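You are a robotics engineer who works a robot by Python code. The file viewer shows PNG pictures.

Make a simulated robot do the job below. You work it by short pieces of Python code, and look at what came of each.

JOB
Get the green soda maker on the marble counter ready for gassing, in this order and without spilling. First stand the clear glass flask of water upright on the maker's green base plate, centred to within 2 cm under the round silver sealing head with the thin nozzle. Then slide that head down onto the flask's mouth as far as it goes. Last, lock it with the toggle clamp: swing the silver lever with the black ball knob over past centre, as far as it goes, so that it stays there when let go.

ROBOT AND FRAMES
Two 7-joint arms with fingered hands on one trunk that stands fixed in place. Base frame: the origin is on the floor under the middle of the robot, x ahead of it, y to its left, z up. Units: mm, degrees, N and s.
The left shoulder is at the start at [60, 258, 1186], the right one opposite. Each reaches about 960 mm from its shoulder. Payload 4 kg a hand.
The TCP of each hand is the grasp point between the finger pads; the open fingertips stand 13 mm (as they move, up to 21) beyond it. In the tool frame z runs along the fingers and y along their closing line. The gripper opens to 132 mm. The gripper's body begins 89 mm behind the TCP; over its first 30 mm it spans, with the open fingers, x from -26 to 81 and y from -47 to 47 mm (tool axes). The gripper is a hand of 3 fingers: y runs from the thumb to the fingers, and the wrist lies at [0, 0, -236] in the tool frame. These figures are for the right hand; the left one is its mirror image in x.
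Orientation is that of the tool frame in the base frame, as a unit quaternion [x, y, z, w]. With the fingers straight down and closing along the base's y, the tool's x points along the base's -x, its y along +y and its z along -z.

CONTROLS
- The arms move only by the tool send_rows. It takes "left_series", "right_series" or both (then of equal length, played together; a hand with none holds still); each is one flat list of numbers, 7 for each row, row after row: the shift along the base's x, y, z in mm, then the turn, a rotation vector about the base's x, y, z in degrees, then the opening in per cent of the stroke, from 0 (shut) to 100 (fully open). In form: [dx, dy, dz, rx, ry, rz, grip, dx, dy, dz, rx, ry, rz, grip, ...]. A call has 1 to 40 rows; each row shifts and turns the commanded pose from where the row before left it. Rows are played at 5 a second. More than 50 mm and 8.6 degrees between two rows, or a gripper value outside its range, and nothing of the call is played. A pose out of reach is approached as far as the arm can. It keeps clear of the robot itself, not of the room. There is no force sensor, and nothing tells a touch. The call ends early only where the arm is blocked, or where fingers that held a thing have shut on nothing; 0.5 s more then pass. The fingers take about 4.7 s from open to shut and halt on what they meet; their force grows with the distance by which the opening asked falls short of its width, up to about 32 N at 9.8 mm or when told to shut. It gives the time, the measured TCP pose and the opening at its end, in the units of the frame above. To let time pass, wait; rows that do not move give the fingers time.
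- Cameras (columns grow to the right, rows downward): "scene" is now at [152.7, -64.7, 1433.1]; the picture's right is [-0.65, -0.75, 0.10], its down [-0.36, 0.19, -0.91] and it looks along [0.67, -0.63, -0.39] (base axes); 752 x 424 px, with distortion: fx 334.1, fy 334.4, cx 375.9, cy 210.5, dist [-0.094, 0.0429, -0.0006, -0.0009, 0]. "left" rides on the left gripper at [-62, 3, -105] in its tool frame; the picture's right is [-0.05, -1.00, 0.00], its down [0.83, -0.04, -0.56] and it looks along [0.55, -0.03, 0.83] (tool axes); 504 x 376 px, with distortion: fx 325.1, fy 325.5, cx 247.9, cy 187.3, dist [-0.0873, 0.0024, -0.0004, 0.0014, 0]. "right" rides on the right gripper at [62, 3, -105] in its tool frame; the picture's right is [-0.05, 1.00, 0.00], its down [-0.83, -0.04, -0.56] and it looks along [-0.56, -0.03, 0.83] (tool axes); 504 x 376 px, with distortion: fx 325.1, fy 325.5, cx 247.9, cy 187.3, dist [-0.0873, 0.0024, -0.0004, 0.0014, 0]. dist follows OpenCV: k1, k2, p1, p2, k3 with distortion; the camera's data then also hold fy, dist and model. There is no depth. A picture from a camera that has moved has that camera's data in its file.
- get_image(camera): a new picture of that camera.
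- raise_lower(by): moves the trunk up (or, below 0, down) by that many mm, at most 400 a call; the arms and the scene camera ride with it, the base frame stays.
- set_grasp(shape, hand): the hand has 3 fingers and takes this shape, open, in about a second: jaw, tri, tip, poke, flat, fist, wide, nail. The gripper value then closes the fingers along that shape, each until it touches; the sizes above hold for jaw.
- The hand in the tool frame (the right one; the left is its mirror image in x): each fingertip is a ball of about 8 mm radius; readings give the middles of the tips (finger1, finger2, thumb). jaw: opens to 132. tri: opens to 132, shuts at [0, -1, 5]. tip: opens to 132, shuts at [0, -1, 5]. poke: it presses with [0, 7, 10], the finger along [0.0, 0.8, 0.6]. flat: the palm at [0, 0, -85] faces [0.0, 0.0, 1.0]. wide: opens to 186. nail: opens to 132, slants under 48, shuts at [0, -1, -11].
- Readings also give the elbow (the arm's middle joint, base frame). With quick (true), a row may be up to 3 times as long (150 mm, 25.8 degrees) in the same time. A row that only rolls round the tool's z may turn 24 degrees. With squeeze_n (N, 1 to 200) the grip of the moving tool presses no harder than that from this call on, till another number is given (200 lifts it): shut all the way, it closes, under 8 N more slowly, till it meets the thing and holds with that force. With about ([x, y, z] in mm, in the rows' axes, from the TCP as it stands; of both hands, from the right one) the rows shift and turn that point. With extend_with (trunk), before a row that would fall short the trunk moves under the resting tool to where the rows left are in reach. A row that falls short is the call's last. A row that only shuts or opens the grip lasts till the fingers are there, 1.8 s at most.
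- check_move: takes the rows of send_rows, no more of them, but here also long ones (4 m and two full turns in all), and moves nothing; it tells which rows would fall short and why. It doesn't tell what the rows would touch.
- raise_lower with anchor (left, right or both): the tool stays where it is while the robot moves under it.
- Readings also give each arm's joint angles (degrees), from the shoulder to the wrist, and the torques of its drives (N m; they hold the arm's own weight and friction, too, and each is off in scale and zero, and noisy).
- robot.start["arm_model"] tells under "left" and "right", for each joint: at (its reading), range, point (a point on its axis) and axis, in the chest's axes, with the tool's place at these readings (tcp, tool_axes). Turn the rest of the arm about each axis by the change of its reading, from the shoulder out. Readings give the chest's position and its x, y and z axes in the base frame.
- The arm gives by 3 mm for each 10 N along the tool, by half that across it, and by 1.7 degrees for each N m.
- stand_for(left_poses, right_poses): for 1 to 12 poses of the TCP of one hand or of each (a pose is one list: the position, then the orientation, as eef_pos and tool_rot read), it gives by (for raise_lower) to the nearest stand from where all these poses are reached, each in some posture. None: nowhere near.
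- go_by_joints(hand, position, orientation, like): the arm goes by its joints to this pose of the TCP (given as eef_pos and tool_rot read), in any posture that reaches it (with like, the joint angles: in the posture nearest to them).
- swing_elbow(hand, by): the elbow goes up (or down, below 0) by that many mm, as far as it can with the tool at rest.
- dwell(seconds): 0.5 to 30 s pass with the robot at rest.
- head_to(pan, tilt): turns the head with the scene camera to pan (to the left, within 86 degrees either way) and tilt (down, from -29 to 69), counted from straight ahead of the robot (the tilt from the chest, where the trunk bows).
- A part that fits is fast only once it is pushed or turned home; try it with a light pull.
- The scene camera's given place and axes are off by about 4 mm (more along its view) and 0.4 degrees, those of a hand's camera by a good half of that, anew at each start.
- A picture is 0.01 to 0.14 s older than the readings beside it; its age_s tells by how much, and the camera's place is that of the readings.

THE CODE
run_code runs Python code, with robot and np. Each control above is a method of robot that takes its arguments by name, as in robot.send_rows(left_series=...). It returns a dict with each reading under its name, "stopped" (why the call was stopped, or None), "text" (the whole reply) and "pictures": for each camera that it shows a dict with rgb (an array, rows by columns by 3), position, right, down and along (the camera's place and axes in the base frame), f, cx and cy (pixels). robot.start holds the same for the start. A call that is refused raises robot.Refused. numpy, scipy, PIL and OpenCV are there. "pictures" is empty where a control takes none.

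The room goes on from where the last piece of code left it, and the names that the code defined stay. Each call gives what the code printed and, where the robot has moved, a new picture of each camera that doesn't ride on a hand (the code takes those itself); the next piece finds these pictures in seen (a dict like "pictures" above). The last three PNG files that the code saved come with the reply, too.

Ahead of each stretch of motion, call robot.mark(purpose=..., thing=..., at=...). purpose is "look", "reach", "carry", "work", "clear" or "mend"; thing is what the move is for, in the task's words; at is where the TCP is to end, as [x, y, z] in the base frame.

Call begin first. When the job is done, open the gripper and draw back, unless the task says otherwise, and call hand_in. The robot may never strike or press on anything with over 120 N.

Request:
begin()

```text
The code runs in /workdir/runs/start0.
clock: 0.0
left_eef_pos: [414.4, -27.7, 1435.8]
left_tool_rot: [0.0, 1.0, 0.0, 0.0]
left_finger_gap: 132.0
left_shape: jaw
left_fingertips: [[-11.5, 74.0, 4.6], [11.4, 74.1, 5.3], [0.7, -74.9, 4.3]]
left_joint angles: [164.0, 1.6, -121.8, 50.4, -24.0, 115.1, -45.1]
left_joint torques: [12.88, 4.16, 3.49, -7.09, 0.66, 0.04, 0.09]
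left_elbow: [218.5, 239.8, 1488.6]
right_eef_pos: [318.7, -372.7, 1409.3]
right_tool_rot: [-0.001, 1.0, 0.001, -0.001]
right_finger_gap: 131.8
right_shape: jaw
right_fingertips: [[11.5, 74.2, 5.4], [-12.2, 74.3, 5.8], [0.7, -75.3, 3.8]]
right_joint angles: [28.2, 146.4, 6.4, 87.5, -32.2, 115.1, 94.3]
right_joint torques: [5.56, 6.83, 4.39, -8.6, 0.53, -0.01, -0.07]
right_elbow: [-4.3, -444.1, 1463.7]
trunk travel left (down, up): [-220.0, 242.0]
chest position: [23.1, -1.6, 1192.1]
chest axes: [[0.9883, 0.0006, -0.1525], [-0.0004, 1.0, 0.0015], [0.1525, -0.0014, 0.9883]]
head pan, tilt: [-41.4, 16.6]
at 0 s; pictures: scene
```

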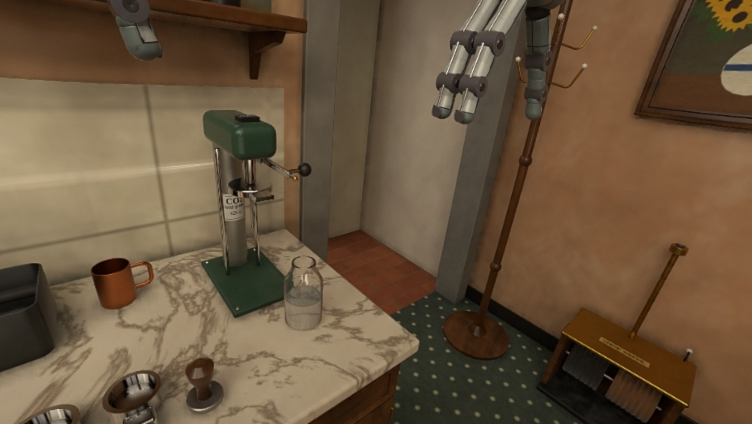

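```python
from PIL import Image
import cv2, json
print(robot.start.keys())
print(robot.start['arm_model'])
P0=robot.start['pictures']['scene']
print({k:v for k,v in P0.items() if k!='rgb'})
im=Image.fromarray(P0['rgb']); im.crop((170,90,370,350)).resize((1000,1300),Image.LANCZOS).save('a.png')
rl=robot.get_image(camera='left'); rr=robot.get_image(camera='right')
L0=rl['pictures']['left'];R0=rr['pictures']['right']
Image.fromarray(L0['rgb']).resize((1008,752),Image.LANCZOS).save('l.png');Image.fromarray(R0['rgb']).resize((1008,752),Image.LANCZOS).save('r.png')
print({k:v for k,v in L0.items() if k!='rgb'});print({k:v for k,v in R0.items() if k!='rgb'})
```

```text
dict_keys(['stopped', 'text', 'clock', 'left_eef_pos', 'left_tool_rot', 'left_finger_gap', 'left_shape', 'left_fingertips', 'left_joint angles', 'left_joint torques', 'left_elbow', 'right_eef_pos', 'right_tool_rot', 'right_finger_gap', 'right_shape', 'right_fingertips', 'right_joint angles', 'right_joint torques', 'right_elbow', 'trunk travel left (down, up)', 'chest position', 'chest axes', 'head pan, tilt', 'pictures', 'arm_model'])
{'left': {'at': [163.97, 1.56, -121.8, 50.39, -23.99, 115.07, -45.12], 'range': [[-66.0, 170.0], [-23.0, 147.0], [-147.0, 147.0], [2.0, 144.0], [-164.0, 164.0], [-115.0, 115.0], [-172.0, 172.0]], 'point': [[36.9, 186.4, 0.3], [37.0, 260.0, 0.2], [64.8, 262.9, 98.1], [146.0, 242.9, 322.9], [210.2, 184.8, 410.6], [309.1, -22.6, 535.4], [317.6, -22.8, 481.0]], 'axis': [[-0.0002, -1.0, 0.0015], [-0.9618, 0.0006, 0.2736], [-0.2735, -0.0286, -0.9614], [0.8137, 0.5261, -0.2471], [-0.5696, 0.6366, -0.52], [0.6961, 0.7099, 0.1066], [-0.1546, 0.0032, 0.988]], 'slides': [False, False, False, False, False, False, False], 'tcp': [345.6, -23.4, 301.9], 'tool_axes': [[-0.988, -0.0019, -0.1546],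 [-0.0014, 1.0, -0.0034], [0.1546, -0.0032, -0.988]]}, 'right': {'at': [28.18, 146.38, 6.38, 87.46, -32.16, 115.06, 94.27], 'range': [[-66.0, 170.0], [-23.0, 147.0], [-147.0, 147.0], [2.0, 144.0], [-164.0, 164.0], [-115.0, 115.0], [-172.0, 172.0]], 'point': [[36.9, -182.9, 0.8], [36.8, -256.4, 0.9], [-3.4, -312.7, 75.7], [-70.7, -441.1, 266.8], [14.2, -450.4, 355.6], [218.9, -368.1, 495.9], [227.4, -368.2, 441.5]], 'axis': [[-0.0002, -1.0, 0.0015], [-0.8803, -0.0005, -0.4745], [-0.3952, -0.5524, 0.7339], [-0.3587, 0.8283, 0.4303], [0.8273, 0.0686, 0.5575], [-0.0736, 0.9972, -0.0136], [0.154, -0.0021, -0.9881]], 'slides': [False, False, False, False, False, False, False], 'tcp': [255.3, -368.6, 262.3], 'tool_axes': [[-0.9881, -0.0004, -0.154], [-0.0001, 1.0, -0.0022], [0.154, -0.0021, -0.9881]]}}
{'position': array([ 152.7,  -64.7, 1433.1]), 'right': array([-0.6538, -0.7501,  0.0998]), 'down': array([-0.3573,  0.1898, -0.9145]), 'along': array([ 0.667 , -0.6335, -0.3921]), 'f': 334.1, 'cx': 375.9, 'cy': 210.5, 'fy': 334.4, 'dist': array([-0.094 ,  0.0429, -0.0006, -0.0009,  0.    ]), 'model': 'radial', 'age_s': 0.026}
{'position': array([ 476.7,  -24.3, 1539.4]), 'right': array([ 5.320e-02, -9.986e-01,  1.000e-04]), 'down': array([-0.8299, -0.0442,  0.5561]), 'along': array([-0.5554, -0.0297, -0.8311]), 'f': 325.1, 'cx': 247.9, 'cy': 187.3, 'fy': 325.5, 'dist': array([-0.0873,  0.0024, -0.0004,  0.0014,  0.    ]), 'model': 'radial', 'age_s': 0.046}
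{'position': array([ 256.3, -369.2, 1514.5]), 'right': array([5.080e-02, 9.987e-01, 5.000e-04]), 'down': array([ 0.8313, -0.0427,  0.5542]), 'along': array([ 0.5535, -0.0277, -0.8323]), 'f': 325.1, 'cx': 247.9, 'cy': 187.3, 'fy': 325.5, 'dist': array([-0.0873,  0.0024, -0.0004,  0.0014,  0.    ]), 'model': 'radial', 'age_s': 0.015}
at 0 s; pictures: a.png, l.png, r.png
```

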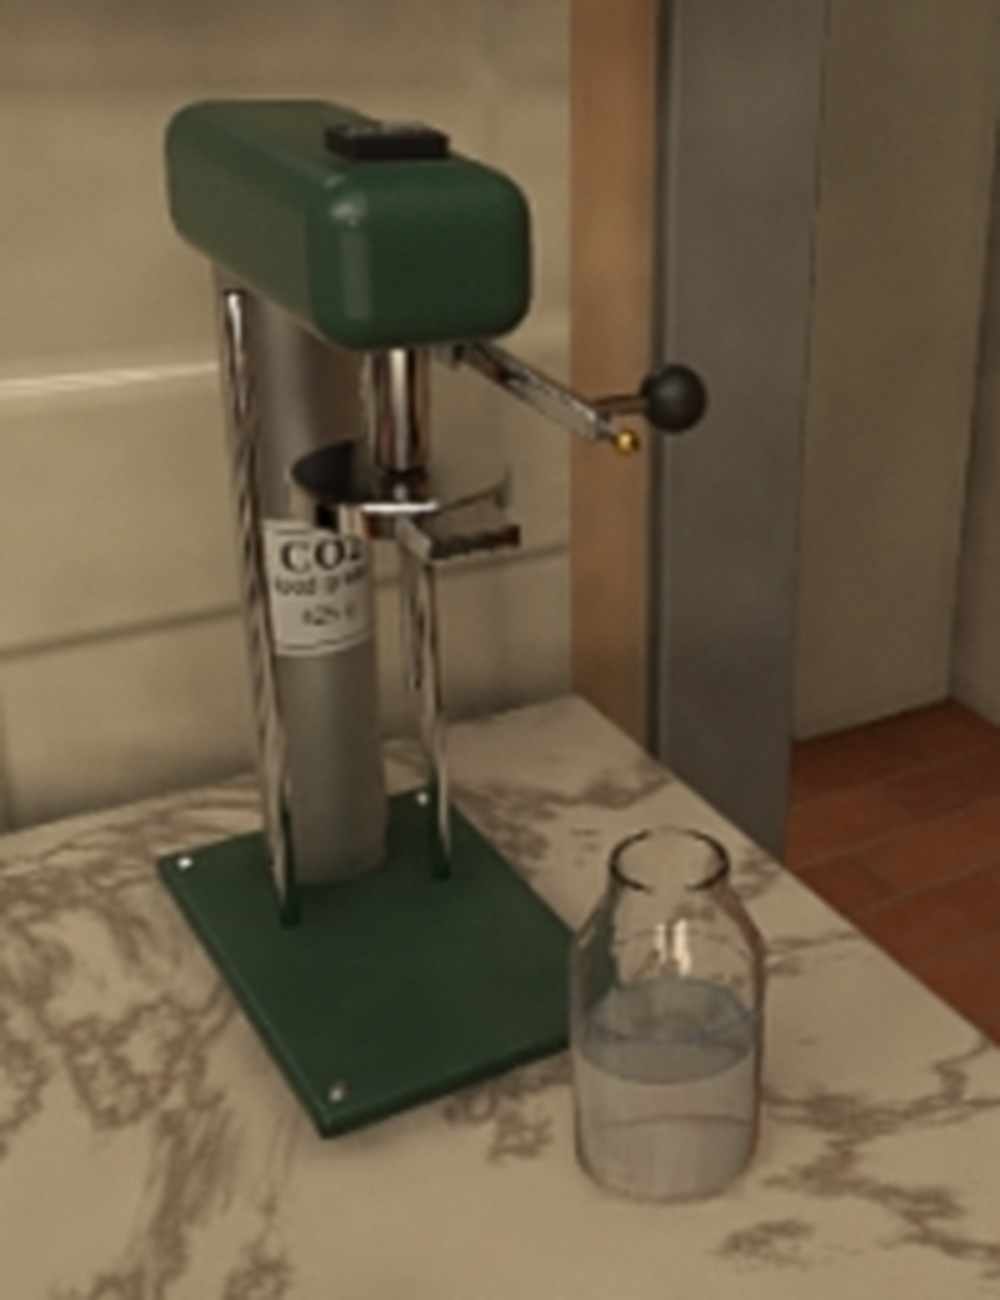

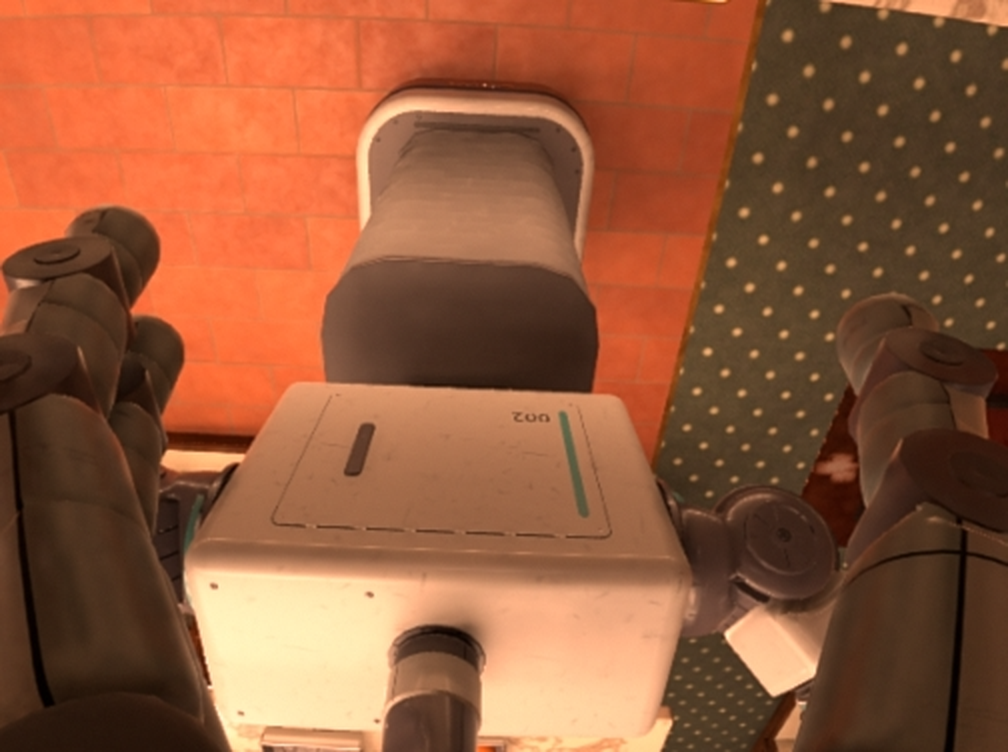

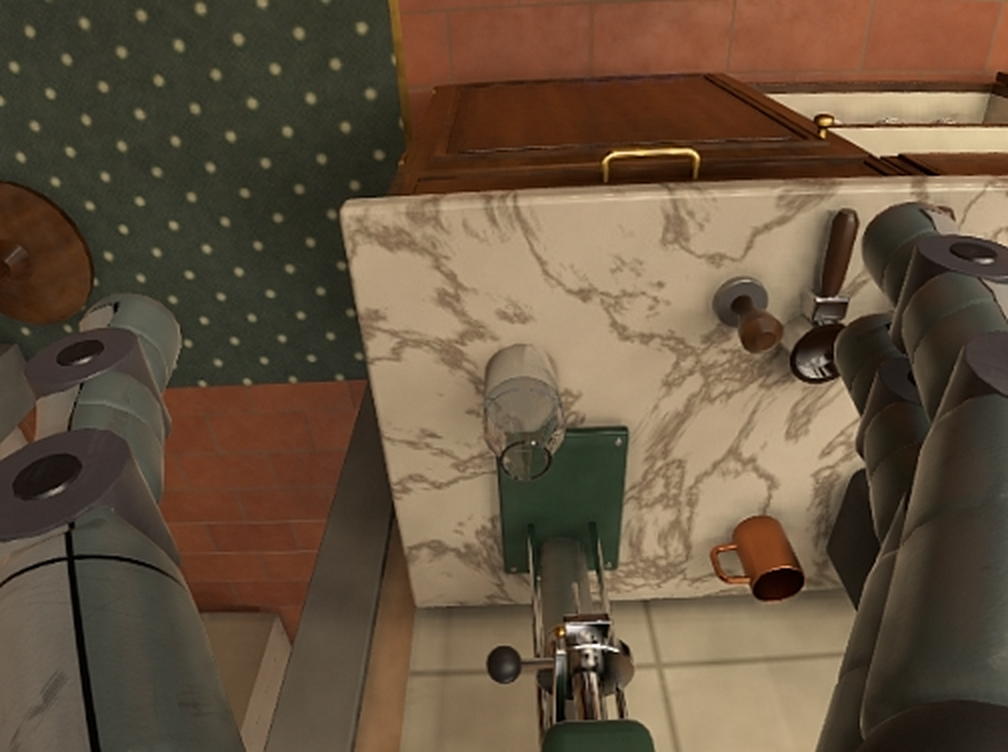

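```python
from scipy.spatial.transform import Rotation as Rot
from PIL import ImageDraw
def K(P): return np.array([[P['f'],0,P['cx']],[0,P['fy'],P['cy']],[0,0,1.]])
def RM(P): return np.array([P['right'],P['down'],P['along']],float)
def ray(P,u,v):
    x=cv2.undistortPointsIter(np.array([[[u,v]]],float),K(P),np.array(P['dist'],float),None,None,(3,100,1e-9))[0,0]
    d=RM(P).T@np.array([x[0],x[1],1]); return np.array(P['position'],float),d/np.linalg.norm(d)
def proj(P,X):
    X=np.atleast_2d(np.array(X,float)); c=(X-P['position'])@RM(P).T
    return cv2.projectPoints(c,np.zeros(3),np.zeros(3),K(P),np.array(P['dist'],float))[0][:,0]
def tri(*obs):
    A=np.zeros((3,3));b=np.zeros(3)
    for P,u,v in obs:
        o,d=ray(P,u,v);M=np.eye(3)-np.outer(d,d);A+=M;b+=M@o
    X=np.linalg.solve(A,b)
    return X.round(1),[(proj(P,X)[0]-[u,v]).round(1) for P,u,v in obs]
def onz(P,u,v,z):
    o,d=ray(P,u,v);return (o+d*(z-o[2])/d[2]).round(1)
def crop(P,box,s,name,pts=None,grid=10,gain=1.0,lines=None):
    rgb=np.clip(((P['rgb']/255.)**(1/gain))*255,0,255).astype(np.uint8)
    im=Image.fromarray(rgb).crop(box).resize(((box[2]-box[0])*s,(box[3]-box[1])*s),Image.BICUBIC)
    d=ImageDraw.Draw(im)
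    f=lambda u,v:((u+.5-box[0])*s,(v+.5-box[1])*s)
    if grid:
        for u in range(-(-box[0]//grid)*grid,box[2],grid):
            x=f(u,0)[0];d.line([x,0,x,8],fill='yellow');d.text((x+2,8),str(u),fill='yellow')
        for v in range(-(-box[1]//grid)*grid,box[3],grid):
            y=f(0,v)[1];d.line([0,y,8,y],fill='yellow');d.text((10,y-4),str(v),fill='yellow')
        for u in range(-(-box[0]//grid)*grid,box[2],grid):
            for v in range(-(-box[1]//grid)*grid,box[3],grid):
                x,y=f(u,v);d.point([(x,y),(x+1,y),(x,y+1),(x+1,y+1)],fill='cyan')
    if pts is not None:
        for u,v in proj(P,pts):
            x,y=f(u,v);d.ellipse([x-1.5,y-1.5,x+1.5,y+1.5],fill='red')
    im.save(name)
crop(R0,(230,280,330,376),10,'a.png',gain=1.3)
crop(R0,(225,160,330,300),8,'b.png',gain=1.2)
crop(P0,(215,140,320,235),10,'c.png',gain=1.3)
```

```text
at 0 s; pictures: a.png, b.png, c.png
```

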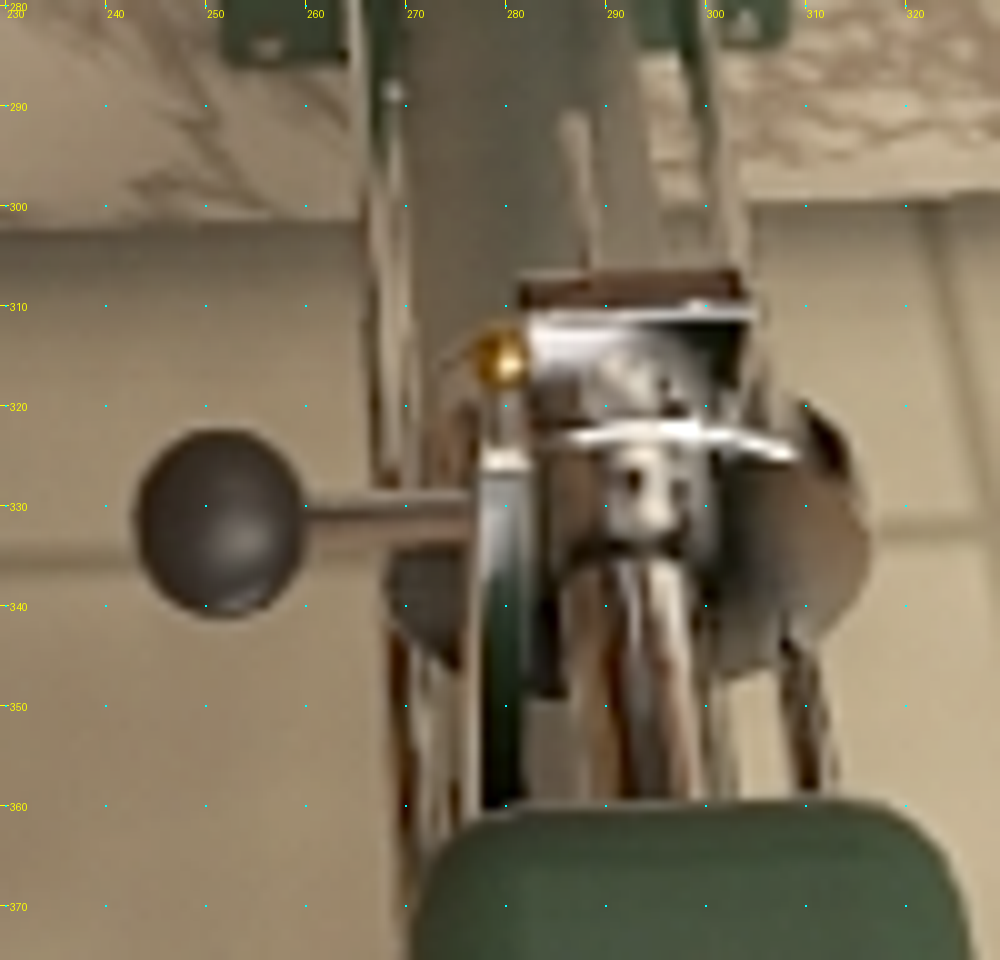

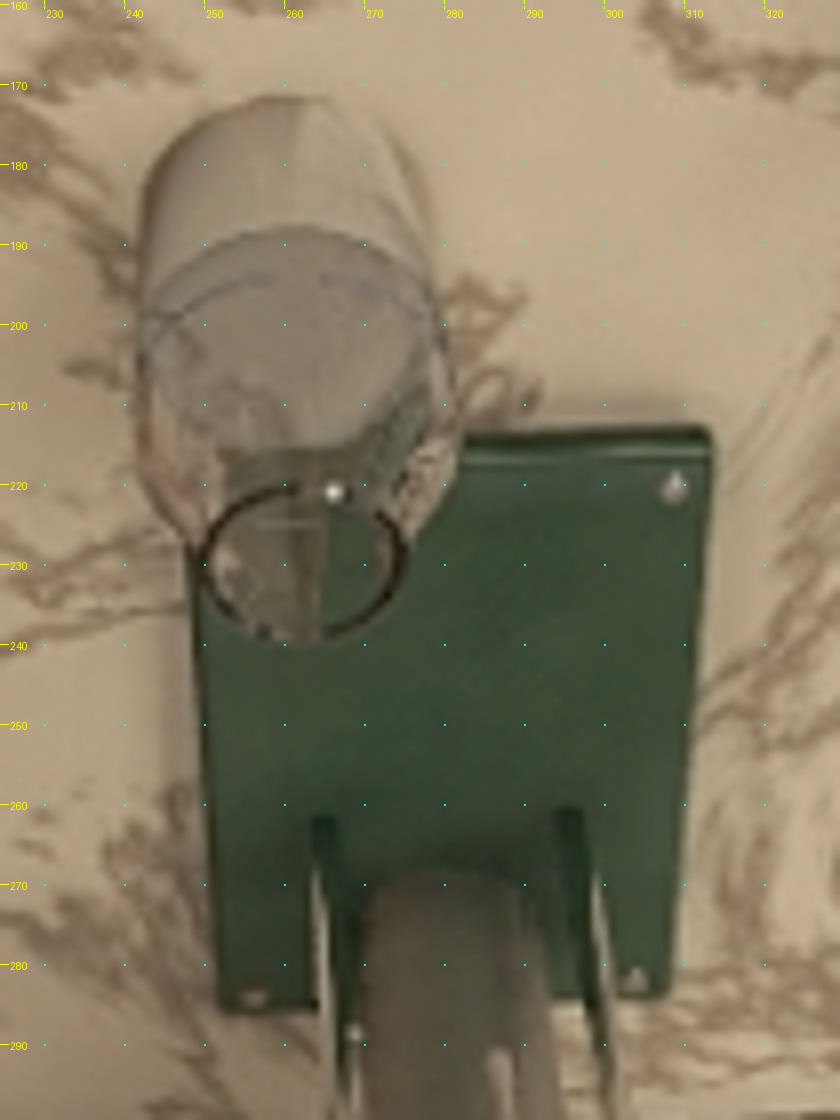

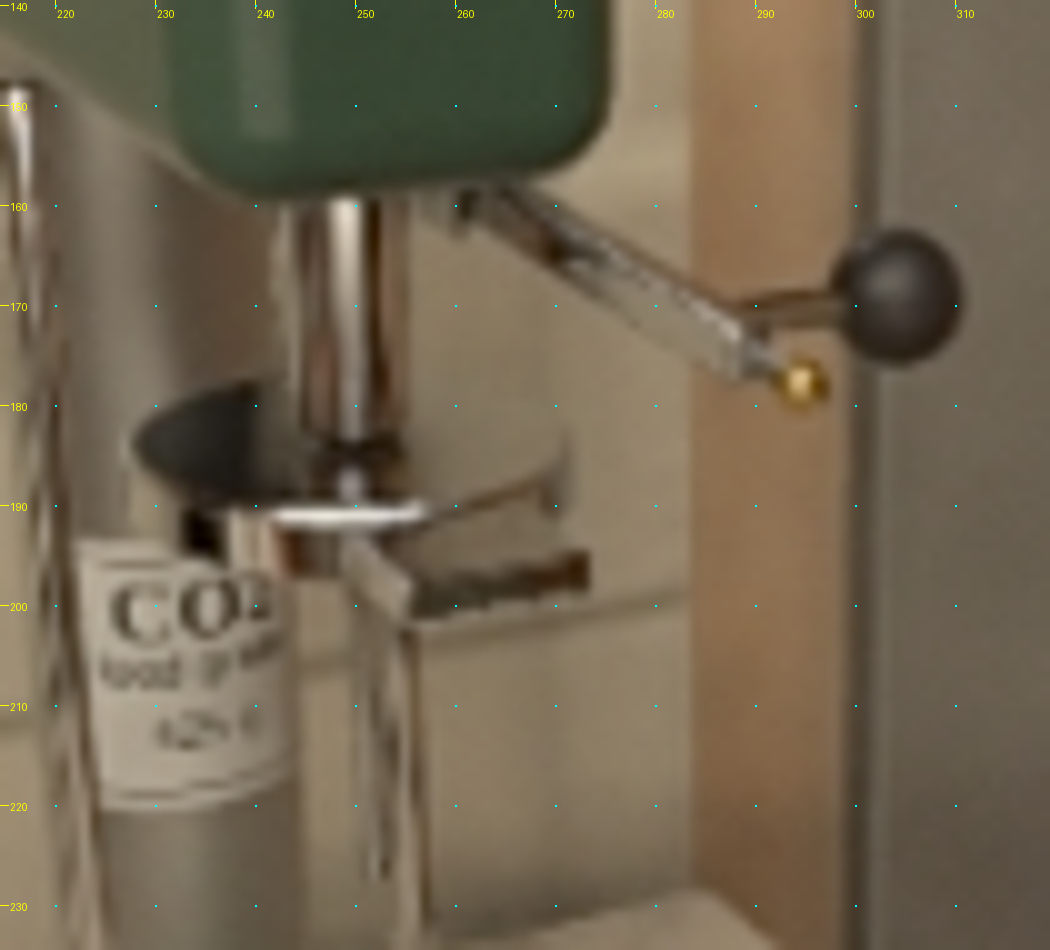

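```python
crop(P0,(195,225,335,340),8,'a.png',gain=1.2)
pts={'knob':((304.2,169.2),(251.5,331.7)),'brass':((294.6,177.8),(279.7,315.3)),
'mouth':((303.3,261.3),(262.3,229.8)),'screwFL':((236.8,307.8),(308.7,220.3)),'screwBL':((206.3,262),(304,282)),'screwBR':((253.8,249.2),(256,284)),
'postL':((227.5,274),(295.5,261.5)),'postR':((257.5,264.5),(265,262.5)),'nozzle':((252.5,227.3),(286.8,290.8)),
'tabL':((255.7,198.2),(304.5,310.7)),'tabR':((273.2,194.5),(282,311.5)),'headc':((249.3,183.7),(292.3,335.5)),'corner':((419,340),(171,103)),'cornerB':((285,228.5),(207.5,303))}
for k,(a,b) in pts.items(): print(k,tri((P0,*a),(R0,*b)))
```

```text
knob (array([ 702.5, -385.6, 1237.5]), [array([0.6, 0.9]), array([0.6, 1.4])])
brass (array([ 663.3, -343.7, 1237.6]), [array([0.7, 1. ]), array([0.7, 1.5])])
mouth (array([ 657.4, -361.4, 1059.9]), [array([1., 1.]), array([0.7, 1.4])])
screwFL (array([ 750.3, -250.1,  926.5]), [array([0.8, 0.9]), array([0.5, 1. ])])
screwBL (array([ 971.1, -250.1,  924. ]), [array([0.5, 0.7]), array([0.4, 0.8])])
screwBR (array([ 973.4, -382.1,  922.9]), [array([0.5, 0.6]), array([0.4, 0.8])])
postL (array([ 886. , -276.8,  926.5]), [array([0.5, 0.7]), array([0.4, 0.8])])
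postR (array([ 883.5, -355.4,  929.2]), [array([0.7, 0.8]), array([0.5, 1.1])])
nozzle (array([ 803. , -316.1, 1084.4]), [array([0.6, 0.8]), array([0.5, 1. ])])
tabL (array([ 731.8, -297.5, 1182.8]), [array([0.4, 0.6]), array([0.4, 0.9])])
tabR (array([ 733.4, -334.9, 1182.6]), [array([0.7, 1. ]), array([0.7, 1.4])])
headc (array([ 805.2, -315.2, 1184.7]), [array([0.8, 1.2]), array([0.8, 1.6])])
corner (array([ 457.2, -524.4,  917. ]), [array([1.3, 0.8]), array([0.8, 1.5])])
cornerB (array([1069.6, -530.1,  910. ]), [array([0.5, 0.7]), array([0.4, 0.9])])
at 0 s; pictures: a.png
```

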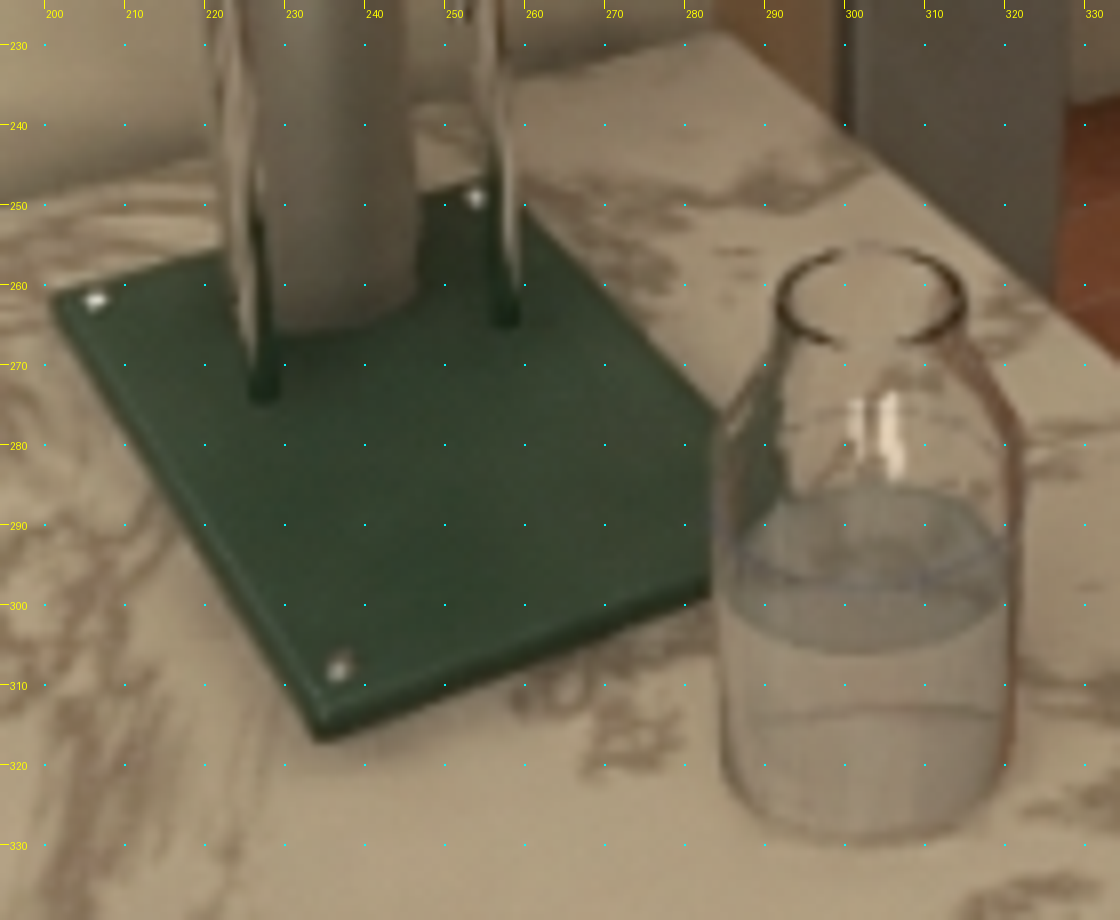

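```python
from scipy.optimize import least_squares
def circ(c,r,z,n=40):
    t=np.linspace(0,2*np.pi,n,endpoint=False);return np.c_[c[0]+r*np.cos(t),c[1]+r*np.sin(t),np.full(n,z)]
c=(657.4,-361.4)
pp=np.vstack([circ(c,23,1060),circ(c,39,1022),circ(c,39,914)])
crop(P0,(265,245,335,340),10,'a.png',pts=pp);crop(R0,(230,160,300,250),10,'b.png',pts=pp)
AM=robot.start['arm_model']['right']
S=robot.start
def fk(q,S=S,full=False):
    R=np.eye(3);t=np.zeros(3);pts=[]
    for i in range(7):
        p=np.array(AM['point'][i]);a=np.array(AM['axis'][i]);a=a/np.linalg.norm(a)
        pts.append(R@p+t)
        Ri=Rot.from_rotvec(a*np.radians(q[i]-AM['at'][i])).as_matrix()
        t=R@(p-Ri@p)+t;R=R@Ri
    C=np.array(S['chest axes']).T;c0=np.array(S['chest position'])
    pos=C@(R@np.array(AM['tcp'])+t)+c0; Rt=C@R@np.array(AM['tool_axes']).T
    if full: return pos,Rt,np.array([C@p+c0 for p in pts])
    return pos,Rt
print(fk(AM['at'],full=True))
rng=np.array(AM['range'])
def ik(p,Rt,q0,w=0.02,S=S):
    def f(q):
        a,b=fk(q,S);return np.r_[a-p,Rot.from_matrix(b@Rt.T).as_rotvec()*300,w*(q-np.array(q0))]
    r=least_squares(f,np.clip(q0,rng[:,0]+.1,rng[:,1]-.1),bounds=(rng[:,0],rng[:,1]));return r.x.round(1),np.linalg.norm(r.fun[:6]).round(1)
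def side(yaw,pitch,roll=0):
    B=np.array([[0,0,1],[0,-1,0],[1,0,0]],float).T
    return Rot.from_euler('ZYX',[yaw,pitch,roll],degrees=True).as_matrix()@B
for p in ([550,-361,1010],[657,-361,985],[804,-316,997]):
  for q0 in ([0,30,0,90,0,0,0],[0,70,0,90,0,0,-90],[0,30,0,90,90,0,-90],[0,30,0,90,-90,0,90],AM['at']):
    q,e=ik(np.array(p),side(5,12),q0);print(p,q,e,fk(q,full=True)[2][[3,5]].round())
```

```text
(array([ 315.56118, -370.41404, 1411.84494]), array([[-1.00002407e+00, -8.34330000e-04,  1.51379000e-03],
       [-7.77260000e-04,  1.00000302e+00, -6.24260000e-04],
       [-1.51355000e-03, -6.59010000e-04, -1.00002738e+00]]), array([[  59.76343, -184.47898, 1186.98904],
       [  59.70925, -257.97918, 1186.99287],
       [  31.40911, -314.40802, 1266.96376],
       [  -5.90937, -443.11594, 1465.89854],
       [  91.54302, -452.48932, 1540.69838],
       [ 315.21086, -370.26292, 1648.26357],
       [ 315.31545, -370.28166, 1593.20365]]))
[550, -361, 1010] [ -1.   -3.5  13.3 143.1  21.4 -57.8  73. ] 0.0 [[  33. -245.  847.]
 [ 319. -381. 1059.]]
[550, -361, 1010] [   0.8  111.2  -33.7  131.3  -47.3  -45.  -126. ] 0.0 [[ 100. -581. 1289.]
 [ 319. -381. 1059.]]
[550, -361, 1010] [-66.   80.   56.6 140.1 164.   36.8   5.9] 27.1 [[  33. -597. 1162.]
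 [ 316. -381. 1027.]]
[550, -361, 1010] [-19.8  44.2   6.  138.7  -3.4 -33.7 135.8] 0.0 [[ -27. -497.  960.]
 [ 320. -381. 1059.]]
[550, -361, 1010] [ 128.6  110.2 -147.   138.2  -14.2  -28.7  172. ] 32.6 [[ -15. -583. 1114.]
 [ 315. -399. 1092.]]
[657, -361, 985] [ 14.6  -5.4  12.5 123.5  18.7 -54.   68.6] 0.0 [[ 126. -233.  853.]
 [ 427. -381. 1034.]]
[657, -361, 985] [  20.5   73.3  -37.7  115.1  -27.5  -30.1 -171.5] 0.0 [[ 108. -578. 1079.]
 [ 427. -381. 1034.]]
[657, -361, 985] [ 134.5   71.6 -147.   122.1  164.    40.6   26. ] 9.7 [[ 175. -575. 1238.]
 [ 426. -385. 1024.]]
[657, -361, 985] [  5.3  41.7  -9.3 120.2   0.3 -33.4 131.1] 0.0 [[  76. -480.  929.]
 [ 427. -381. 1034.]]
[657, -361, 985] [  7.2  57.3 -18.1 117.7 -13.1 -30.  158.5] 0.0 [[  85. -539.  995.]
 [ 427. -381. 1034.]]
[804, -316, 997] [ 37.7 -12.3  13.3  95.2   9.2 -47.1  64.7] 0.0 [[ 249. -193.  911.]
 [ 574. -336. 1046.]]
[804, -316, 997] [  68.3   56.3  -79.    90.   -18.   -28.6 -172. ] 0.0 [[ 248. -523. 1084.]
 [ 574. -336. 1046.]]
[804, -316, 997] [ 126.3   39.2 -147.    94.9  164.    38.2   51.9] 18.8 [[ 315. -459. 1291.]
 [ 574. -352. 1033.]]
[804, -316, 997] [ 33.3  20.8 -15.9  94.6   5.9 -36.6 110.2] 0.0 [[ 221. -370.  908.]
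 [ 574. -336. 1046.]]
[804, -316, 997] [-66.  122.1  55.4  96.5  22.1 -24.7 172. ] 92.6 [[ 260. -532. 1223.]
 [ 591. -360. 1144.]]
at 0 s; pictures: a.png, b.png
```

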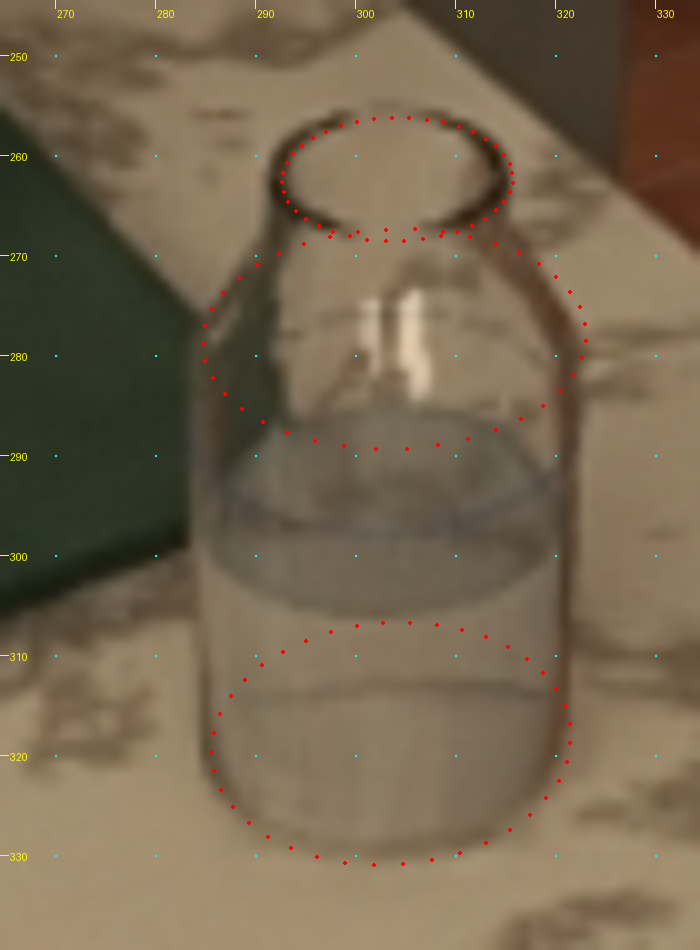

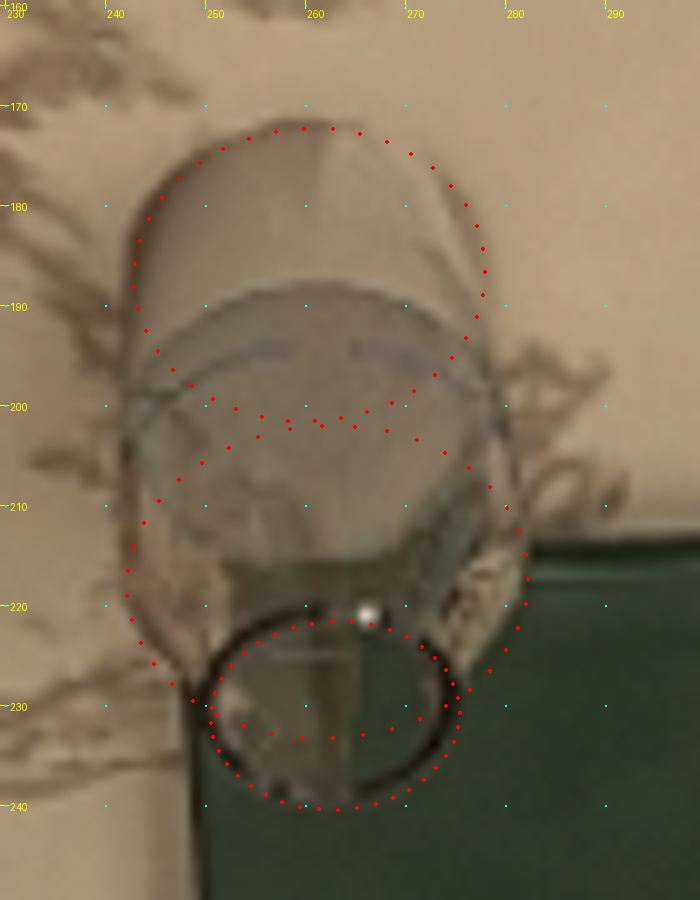

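```python
Rg=side(5,15)
pre=np.array([560,-370,1012.])
qg,e=ik(pre,Rg,[-10,40,0,130,0,-30,125]);print(qg,e)
q0=np.array(AM['at'])
for s in np.linspace(0,1,13):
    p,R,J=fk(q0+(qg-q0)*s,full=True);print(round(s,2),p.round(),R[:,2].round(2),R[:,0].round(2),J[3].round(),J[5].round())
def pose(S): return np.array(S['right_eef_pos'],float),Rot.from_quat(S['right_tool_rot']).as_matrix()
def rows_from(poses,p0,R0_):
    out=[]
    for p,R,g in poses:
        out+=list(np.array(p)-p0)+list(np.degrees(Rot.from_matrix(R@R0_.T).as_rotvec()))+[g];p0=np.array(p,float);R0_=R
    return [float(x) for x in out]
ps=[(*fk(q0+(qg-q0)*s),100) for s in np.linspace(0,1,27)[1:]]
rows=rows_from(ps,*pose(S))
print(np.array(rows).reshape(-1,7).round(1))
print(robot.check_move(right_series=rows)['text'])
```

```text
[-15.6  43.3   7.  138.9   6.6 -39.1 127.5] 0.0
0.0 [ 316. -370. 1412.] [ 0. -0. -1.] [-1. -0. -0.] [  -6. -443. 1466.] [ 315. -370. 1648.]
0.08 [ 375. -355. 1364.] [ 0.09  0.2  -0.98] [-0.99 -0.03 -0.1 ] [  20. -484. 1440.] [ 354. -403. 1595.]
0.17 [ 424. -329. 1325.] [ 0.16  0.42 -0.89] [-0.99  0.01 -0.17] [  44. -519. 1406.] [ 386. -428. 1537.]
0.25 [ 464. -300. 1297.] [ 0.23  0.61 -0.76] [-0.97  0.1  -0.21] [  65. -548. 1366.] [ 410. -445. 1476.]
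0.33 [ 497. -275. 1278.] [ 0.3   0.76 -0.57] [-0.95  0.24 -0.18] [  80. -571. 1320.] [ 426. -455. 1414.]
0.42 [ 526. -259. 1266.] [ 0.39  0.85 -0.37] [-0.92  0.38 -0.09] [  89. -587. 1270.] [ 435. -459. 1354.]
0.5 [ 552. -255. 1256.] [ 0.49  0.85 -0.17] [-0.86  0.51  0.08] [  93. -596. 1218.] [ 435. -457. 1297.]
0.58 [ 575. -265. 1241.] [ 0.62  0.79 -0.01] [-0.75  0.59  0.29] [  89. -597. 1165.] [ 429. -451. 1244.]
0.67 [ 593. -284. 1217.] [0.74 0.67 0.09] [-0.6   0.61  0.51] [  79. -591. 1114.] [ 417. -441. 1197.]
0.75 [ 603. -310. 1181.] [0.86 0.51 0.1 ] [-0.41  0.55  0.73] [  63. -577. 1065.] [ 401. -430. 1156.]
0.83 [ 602. -336. 1132.] [0.94 0.34 0.04] [-0.19  0.42  0.89] [  42. -555. 1021.] [ 380. -417. 1122.]
0.92 [ 588. -357. 1074.] [ 0.98  0.19 -0.08] [0.04 0.24 0.97] [  17. -528.  983.] [ 357. -403. 1094.]
1.0 [ 560. -370. 1012.] [ 0.96  0.08 -0.26] [0.26 0.02 0.97] [ -12. -494.  951.] [ 333. -390. 1073.]
[[ 25.5   7.6 -20.1   5.   -2.7   1.3 100. ]
 [ 26.4   8.4 -21.4   5.5  -2.3   0.8 100. ]
 [ 24.2  10.8 -19.7   5.9  -2.1   0.3 100. ]
 [ 22.   12.5 -17.6   6.1  -1.9  -0.3 100. ]
 [ 20.   13.4 -15.3   6.4  -1.6  -0.8 100. ]
 [ 18.3  13.6 -13.    6.6  -1.3  -1.3 100. ]
 [ 16.7  13.  -10.7   6.7  -0.9  -1.8 100. ]
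 [ 15.4  11.9  -8.6   6.8  -0.5  -2.3 100. ]
 [ 14.4  10.2  -6.9   6.9  -0.1  -2.7 100. ]
 [ 13.6   8.   -5.6   6.9   0.3  -3.  100. ]
 [ 12.9   5.5  -4.8   6.9   0.8  -3.4 100. ]
 [ 12.3   2.8  -4.6   6.9   1.2  -3.6 100. ]
 [ 11.7  -0.   -5.    6.8   1.6  -3.9 100. ]
 [ 11.   -2.8  -6.    6.7   2.   -4.1 100. ]
 [ 10.2  -5.3  -7.5   6.6   2.5  -4.2 100. ]
 [  9.2  -7.6  -9.4   6.5   2.8  -4.3 100. ]
 [  8.   -9.5 -11.7   6.4   3.2  -4.4 100. ]
 [  6.4 -11.  -14.3   6.3   3.6  -4.4 100. ]
 [  4.6 -11.9 -17.    6.1   3.9  -4.4 100. ]
 [  2.4 -12.3 -19.7   6.    4.2  -4.4 100. ]
 [ -0.  -12.2 -22.2   5.9   4.5  -4.4 100. ]
 [ -2.7 -11.5 -24.5   5.7   4.8  -4.3 100. ]
 [ -5.6 -10.4 -26.4   5.6   5.   -4.2 100. ]
 [ -8.7  -8.8 -27.8   5.4   5.2  -4.1 100. ]
 [-11.8  -6.8 -28.7   5.3   5.4  -3.9 100. ]
 [-14.9  -4.6 -29.    5.2   5.6  -3.8 100. ]]
every row is in reach
right fingertips at the last pose, as now bent (base frame): [[574.0, -441.0, 1023.0], [568.0, -442.0, 1000.0], [557.0, -293.0, 1012.0]]
at 0 s; pictures: scene
```

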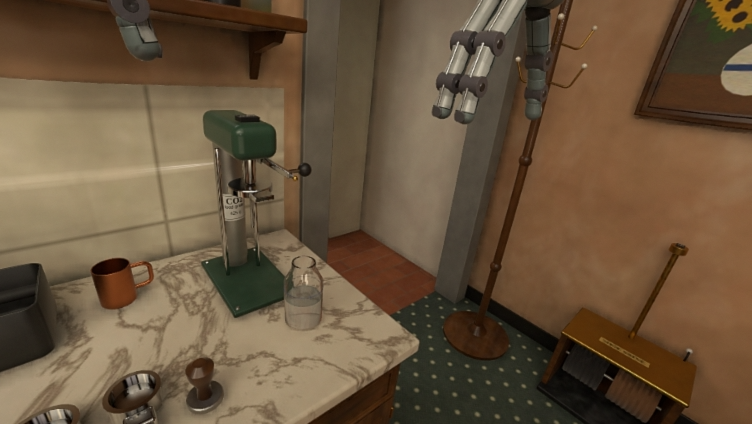

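```python
pre=np.array([580,-368,1006.])
qg,e=ik(pre,Rg,[-10,40,0,130,0,-30,125]);print(qg,e)
ps=[]
for s in np.linspace(0,1,27)[1:]:
    p,R=fk(q0+(qg-q0)*s); b=np.sin(np.pi*s**1.7)
    ps.append((p+np.array([-55*b,-35*np.sin(np.pi*s),0]),R,100))
print(np.array([p for p,_,_ in ps]).round())
def brief(r):
    print('stopped',r['stopped'],'t',r['clock'])
    for k in ['right_eef_pos','right_tool_rot','right_finger_gap','right_fingertips','right_joint angles','right_joint torques','right_elbow','chest position']: print(' ',k,r[k])
CMD=list(pose(S))
def go(poses,**kw):
    global S,CMD
    rows=rows_from(poses,*CMD)
    r=robot.send_rows(right_series=rows,**kw);S=r;brief(r)
    CMD=[np.array(poses[-1][0],float),poses[-1][1]]
    p,R=pose(r);print('  err',(p-CMD[0]).round(1),np.degrees(Rot.from_matrix(R@CMD[1].T).as_rotvec()).round(2))
    if r['stopped']: print(r['text'])
    return r
def chk(poses): 
    t=robot.check_move(right_series=rows_from(poses,*CMD))['text'];print(t);return 'every row is in reach' in t
def pic(c='right'): return robot.get_image(camera=c)['pictures'][c]
if chk(ps):
    robot.mark(purpose='reach',thing='clear glass flask of water',at=[657,-361,985])
    r=go(ps[:17]);print(r['text'])
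    R1=pic();crop(R1,(0,0,504,376),2,'r.png',grid=50)
```

```text
[-10.8  43.8   3.3 135.4   5.9 -39.1 128.1] 0.0
[[ 343. -370. 1390.]
 [ 368. -367. 1370.]
 [ 390. -362. 1351.]
 [ 410. -355. 1335.]
 [ 428. -346. 1320.]
 [ 443. -338. 1308.]
 [ 457. -329. 1298.]
 [ 469. -321. 1290.]
 [ 480. -314. 1283.]
 [ 490. -309. 1278.]
 [ 499. -306. 1273.]
 [ 508. -305. 1268.]
 [ 516. -305. 1262.]
 [ 524. -308. 1255.]
 [ 532. -313. 1247.]
 [ 540. -319. 1237.]
 [ 548. -326. 1224.]
 [ 555. -334. 1209.]
 [ 562. -342. 1191.]
 [ 568. -350. 1170.]
 [ 574. -358. 1147.]
 [ 578. -364. 1122.]
 [ 581. -368. 1094.]
 [ 583. -371. 1065.]
 [ 583. -371. 1036.]
 [ 580. -368. 1006.]]
every row is in reach
right fingertips at the last pose, as now bent (base frame): [[593.0, -440.0, 1017.0], [587.0, -441.0, 994.0], [576.0, -292.0, 1006.0]]
stopped None t 4.7
  right_eef_pos [546.1, -326.1, 1224.8]
  right_tool_rot [0.421, 0.535, 0.721, 0.126]
  right_finger_gap 131.8
  right_fingertips [[11.5, 74.2, 5.4], [-12.2, 74.3, 5.8], [0.7, -75.3, 3.8]]
  right_joint angles [80.9, 106.0, -78.6, 133.6, 39.5, 17.9, 77.7]
  right_joint torques [7.42, 4.02, 8.79, 0.19, -0.3, 0.39, -0.01]
  right_elbow [1.5, -591.9, 1213.3]
  chest position [24.3, -2.5, 1191.1]
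  err [-1.5  0.1  0.6] [-0.03  0.1   0.06]
clock: 4.7
left_eef_pos: [414.4, -27.8, 1435.7]
left_tool_rot: [0.0, 1.0, 0.0, -0.001]
left_finger_gap: 132.0
left_shape: jaw
left_fingertips: [[-11.5, 74.0, 4.6], [11.4, 74.1, 5.3], [0.7, -74.9, 4.3]]
left_joint angles: [164.0, 1.6, -121.8, 50.4, -24.0, 115.2, -45.1]
left_joint torques: [13.21, 3.82, 3.41, -7.03, 0.63, 0.06, 0.1]
left_elbow: [218.5, 239.8, 1488.6]
right_eef_pos: [546.1, -326.1, 1224.8]
right_tool_rot: [0.421, 0.535, 0.721, 0.126]
right_finger_gap: 131.8
right_shape: jaw
right_fingertips: [[11.5, 74.2, 5.4], [-12.2, 74.3, 5.8], [0.7, -75.3, 3.8]]
right_joint angles: [80.9, 106.0, -78.6, 133.6, 39.5, 17.9, 77.7]
right_joint torques: [7.42, 4.02, 8.79, 0.19, -0.3, 0.39, -0.01]
right_elbow: [1.5, -591.9, 1213.3]
right joints allow a turn about the tool's z of: [110.0, -310.0]
trunk travel left (down, up): [-220.0, 242.0]
chest position: [24.3, -2.5, 1191.1]
chest axes: [[0.9882, 0.0003, -0.1532], [0.0, 1.0, 0.002], [0.1532, -0.002, 0.9882]]
head pan, tilt: [-41.4, 16.6]
at 5 s; pictures: scene, r.png
```

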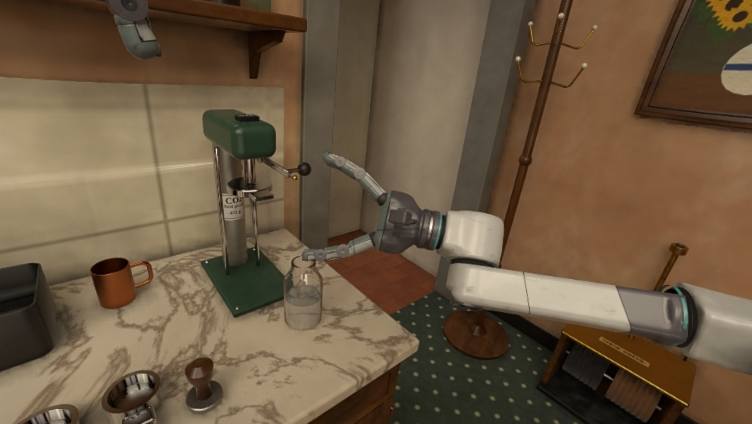

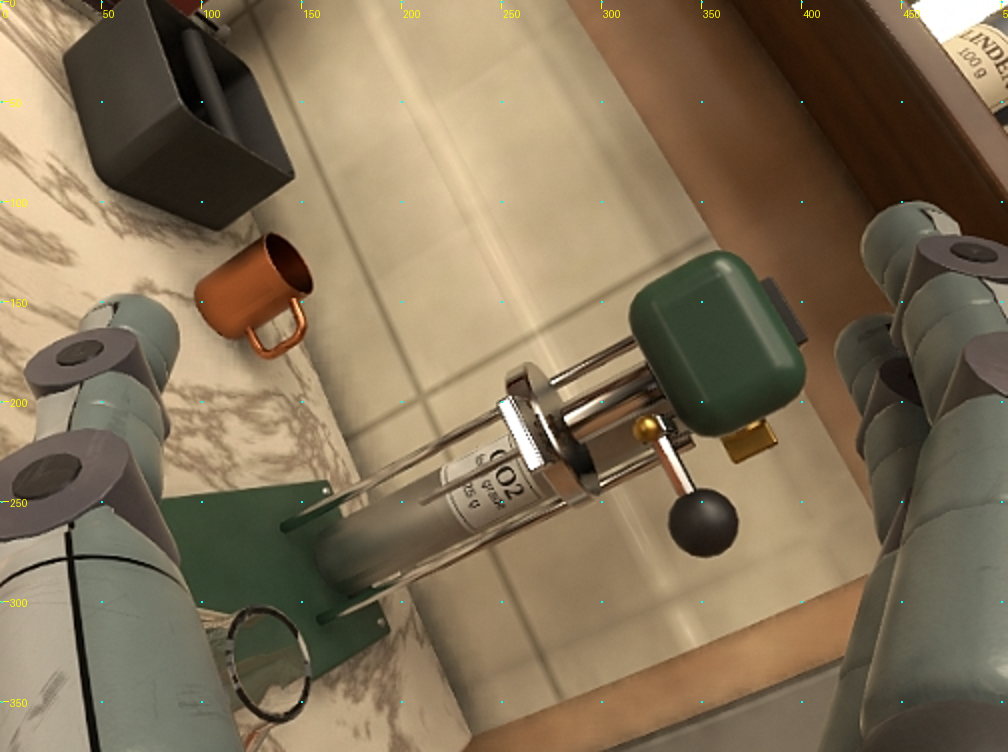

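```python
crop(R1,(200,170,380,290),7,'a.png',gain=1.1)
crop(R1,(90,230,220,370),7,'b.png',gain=1.1)
o1={'knob':(351.3,260.7),'brass':(322.7,214.2),'mouth':(133.8,331.5),'screwBL':(162.7,245),'screwBR':(190.2,311.2),'nozzle':(210.3,250.3),'tabL':(254,197),'tabR':(273,231)}
for k,c in o1.items(): print(k,tri((R0,*pts[k][1]),(R1,*c)),tri((P0,*pts[k][0]),(R0,*pts[k][1]),(R1,*c)))
print(R1['position'])
```

```text
knob (array([ 700.3, -387.8, 1236.3]), [array([-0.9, -0.1]), array([-0.6, -1.8])]) (array([ 705.1, -387.6, 1236.1]), [array([0.8, 1.1]), array([-0.7,  1.5]), array([-1. , -2.6])])
brass (array([ 662.6, -346.3, 1235.7]), [array([-1.3,  0.1]), array([-1.2, -2.4])]) (array([ 666.7, -345.7, 1235.7]), [array([0.8, 1.3]), array([-0.9,  1.8]), array([-1.1, -3.1])])
mouth (array([ 646.8, -364.3, 1067.3]), [array([-0.9, -0.2]), array([-0.2, -2.2])]) (array([ 660. , -363.7, 1056.8]), [array([1.3, 1.4]), array([-0.5,  1.4]), array([-0. , -3.7])])
screwBL (array([ 966.2, -253.7,  926.1]), [array([-0.7,  0.2]), array([-0.6, -1. ])]) (array([ 977. , -251.5,  919.9]), [array([0.6, 0.8]), array([-0.4,  1. ]), array([-0.5, -1.1])])
screwBR (array([ 959.5, -384.5,  931.1]), [array([-0.6, -0.1]), array([-0.2, -1.1])]) (array([ 978.2, -384.5,  919.4]), [array([0.7, 0.7]), array([-0.5,  1. ]), array([-0.6, -1.5])])
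nozzle (array([ 796.7, -319.5, 1087.1]), [array([-1. ,  0.1]), array([-0.8, -1.6])]) (array([ 807.1, -318. , 1082. ]), [array([0.7, 0.8]), array([-0.6,  1.4]), array([-1.2, -1.7])])
tabL (array([ 734.4, -299.2, 1179.7]), [array([-0.9,  0.2]), array([-0.9, -1.4])]) (array([ 735.9, -298.9, 1180.2]), [array([0.3, 1.1]), array([-0.8,  1. ]), array([-0.1, -1.9])])
tabR (array([ 728.3, -337.5, 1183.4]), [array([-0.8,  0.1]), array([-0.7, -1.4])]) (array([ 735.9, -336.4, 1181.4]), [array([0.9, 1. ]), array([-0.3,  1.7]), array([-1.2, -1.8])])
[ 430.6 -357.3 1251.2]
at 5 s; pictures: a.png, b.png
```

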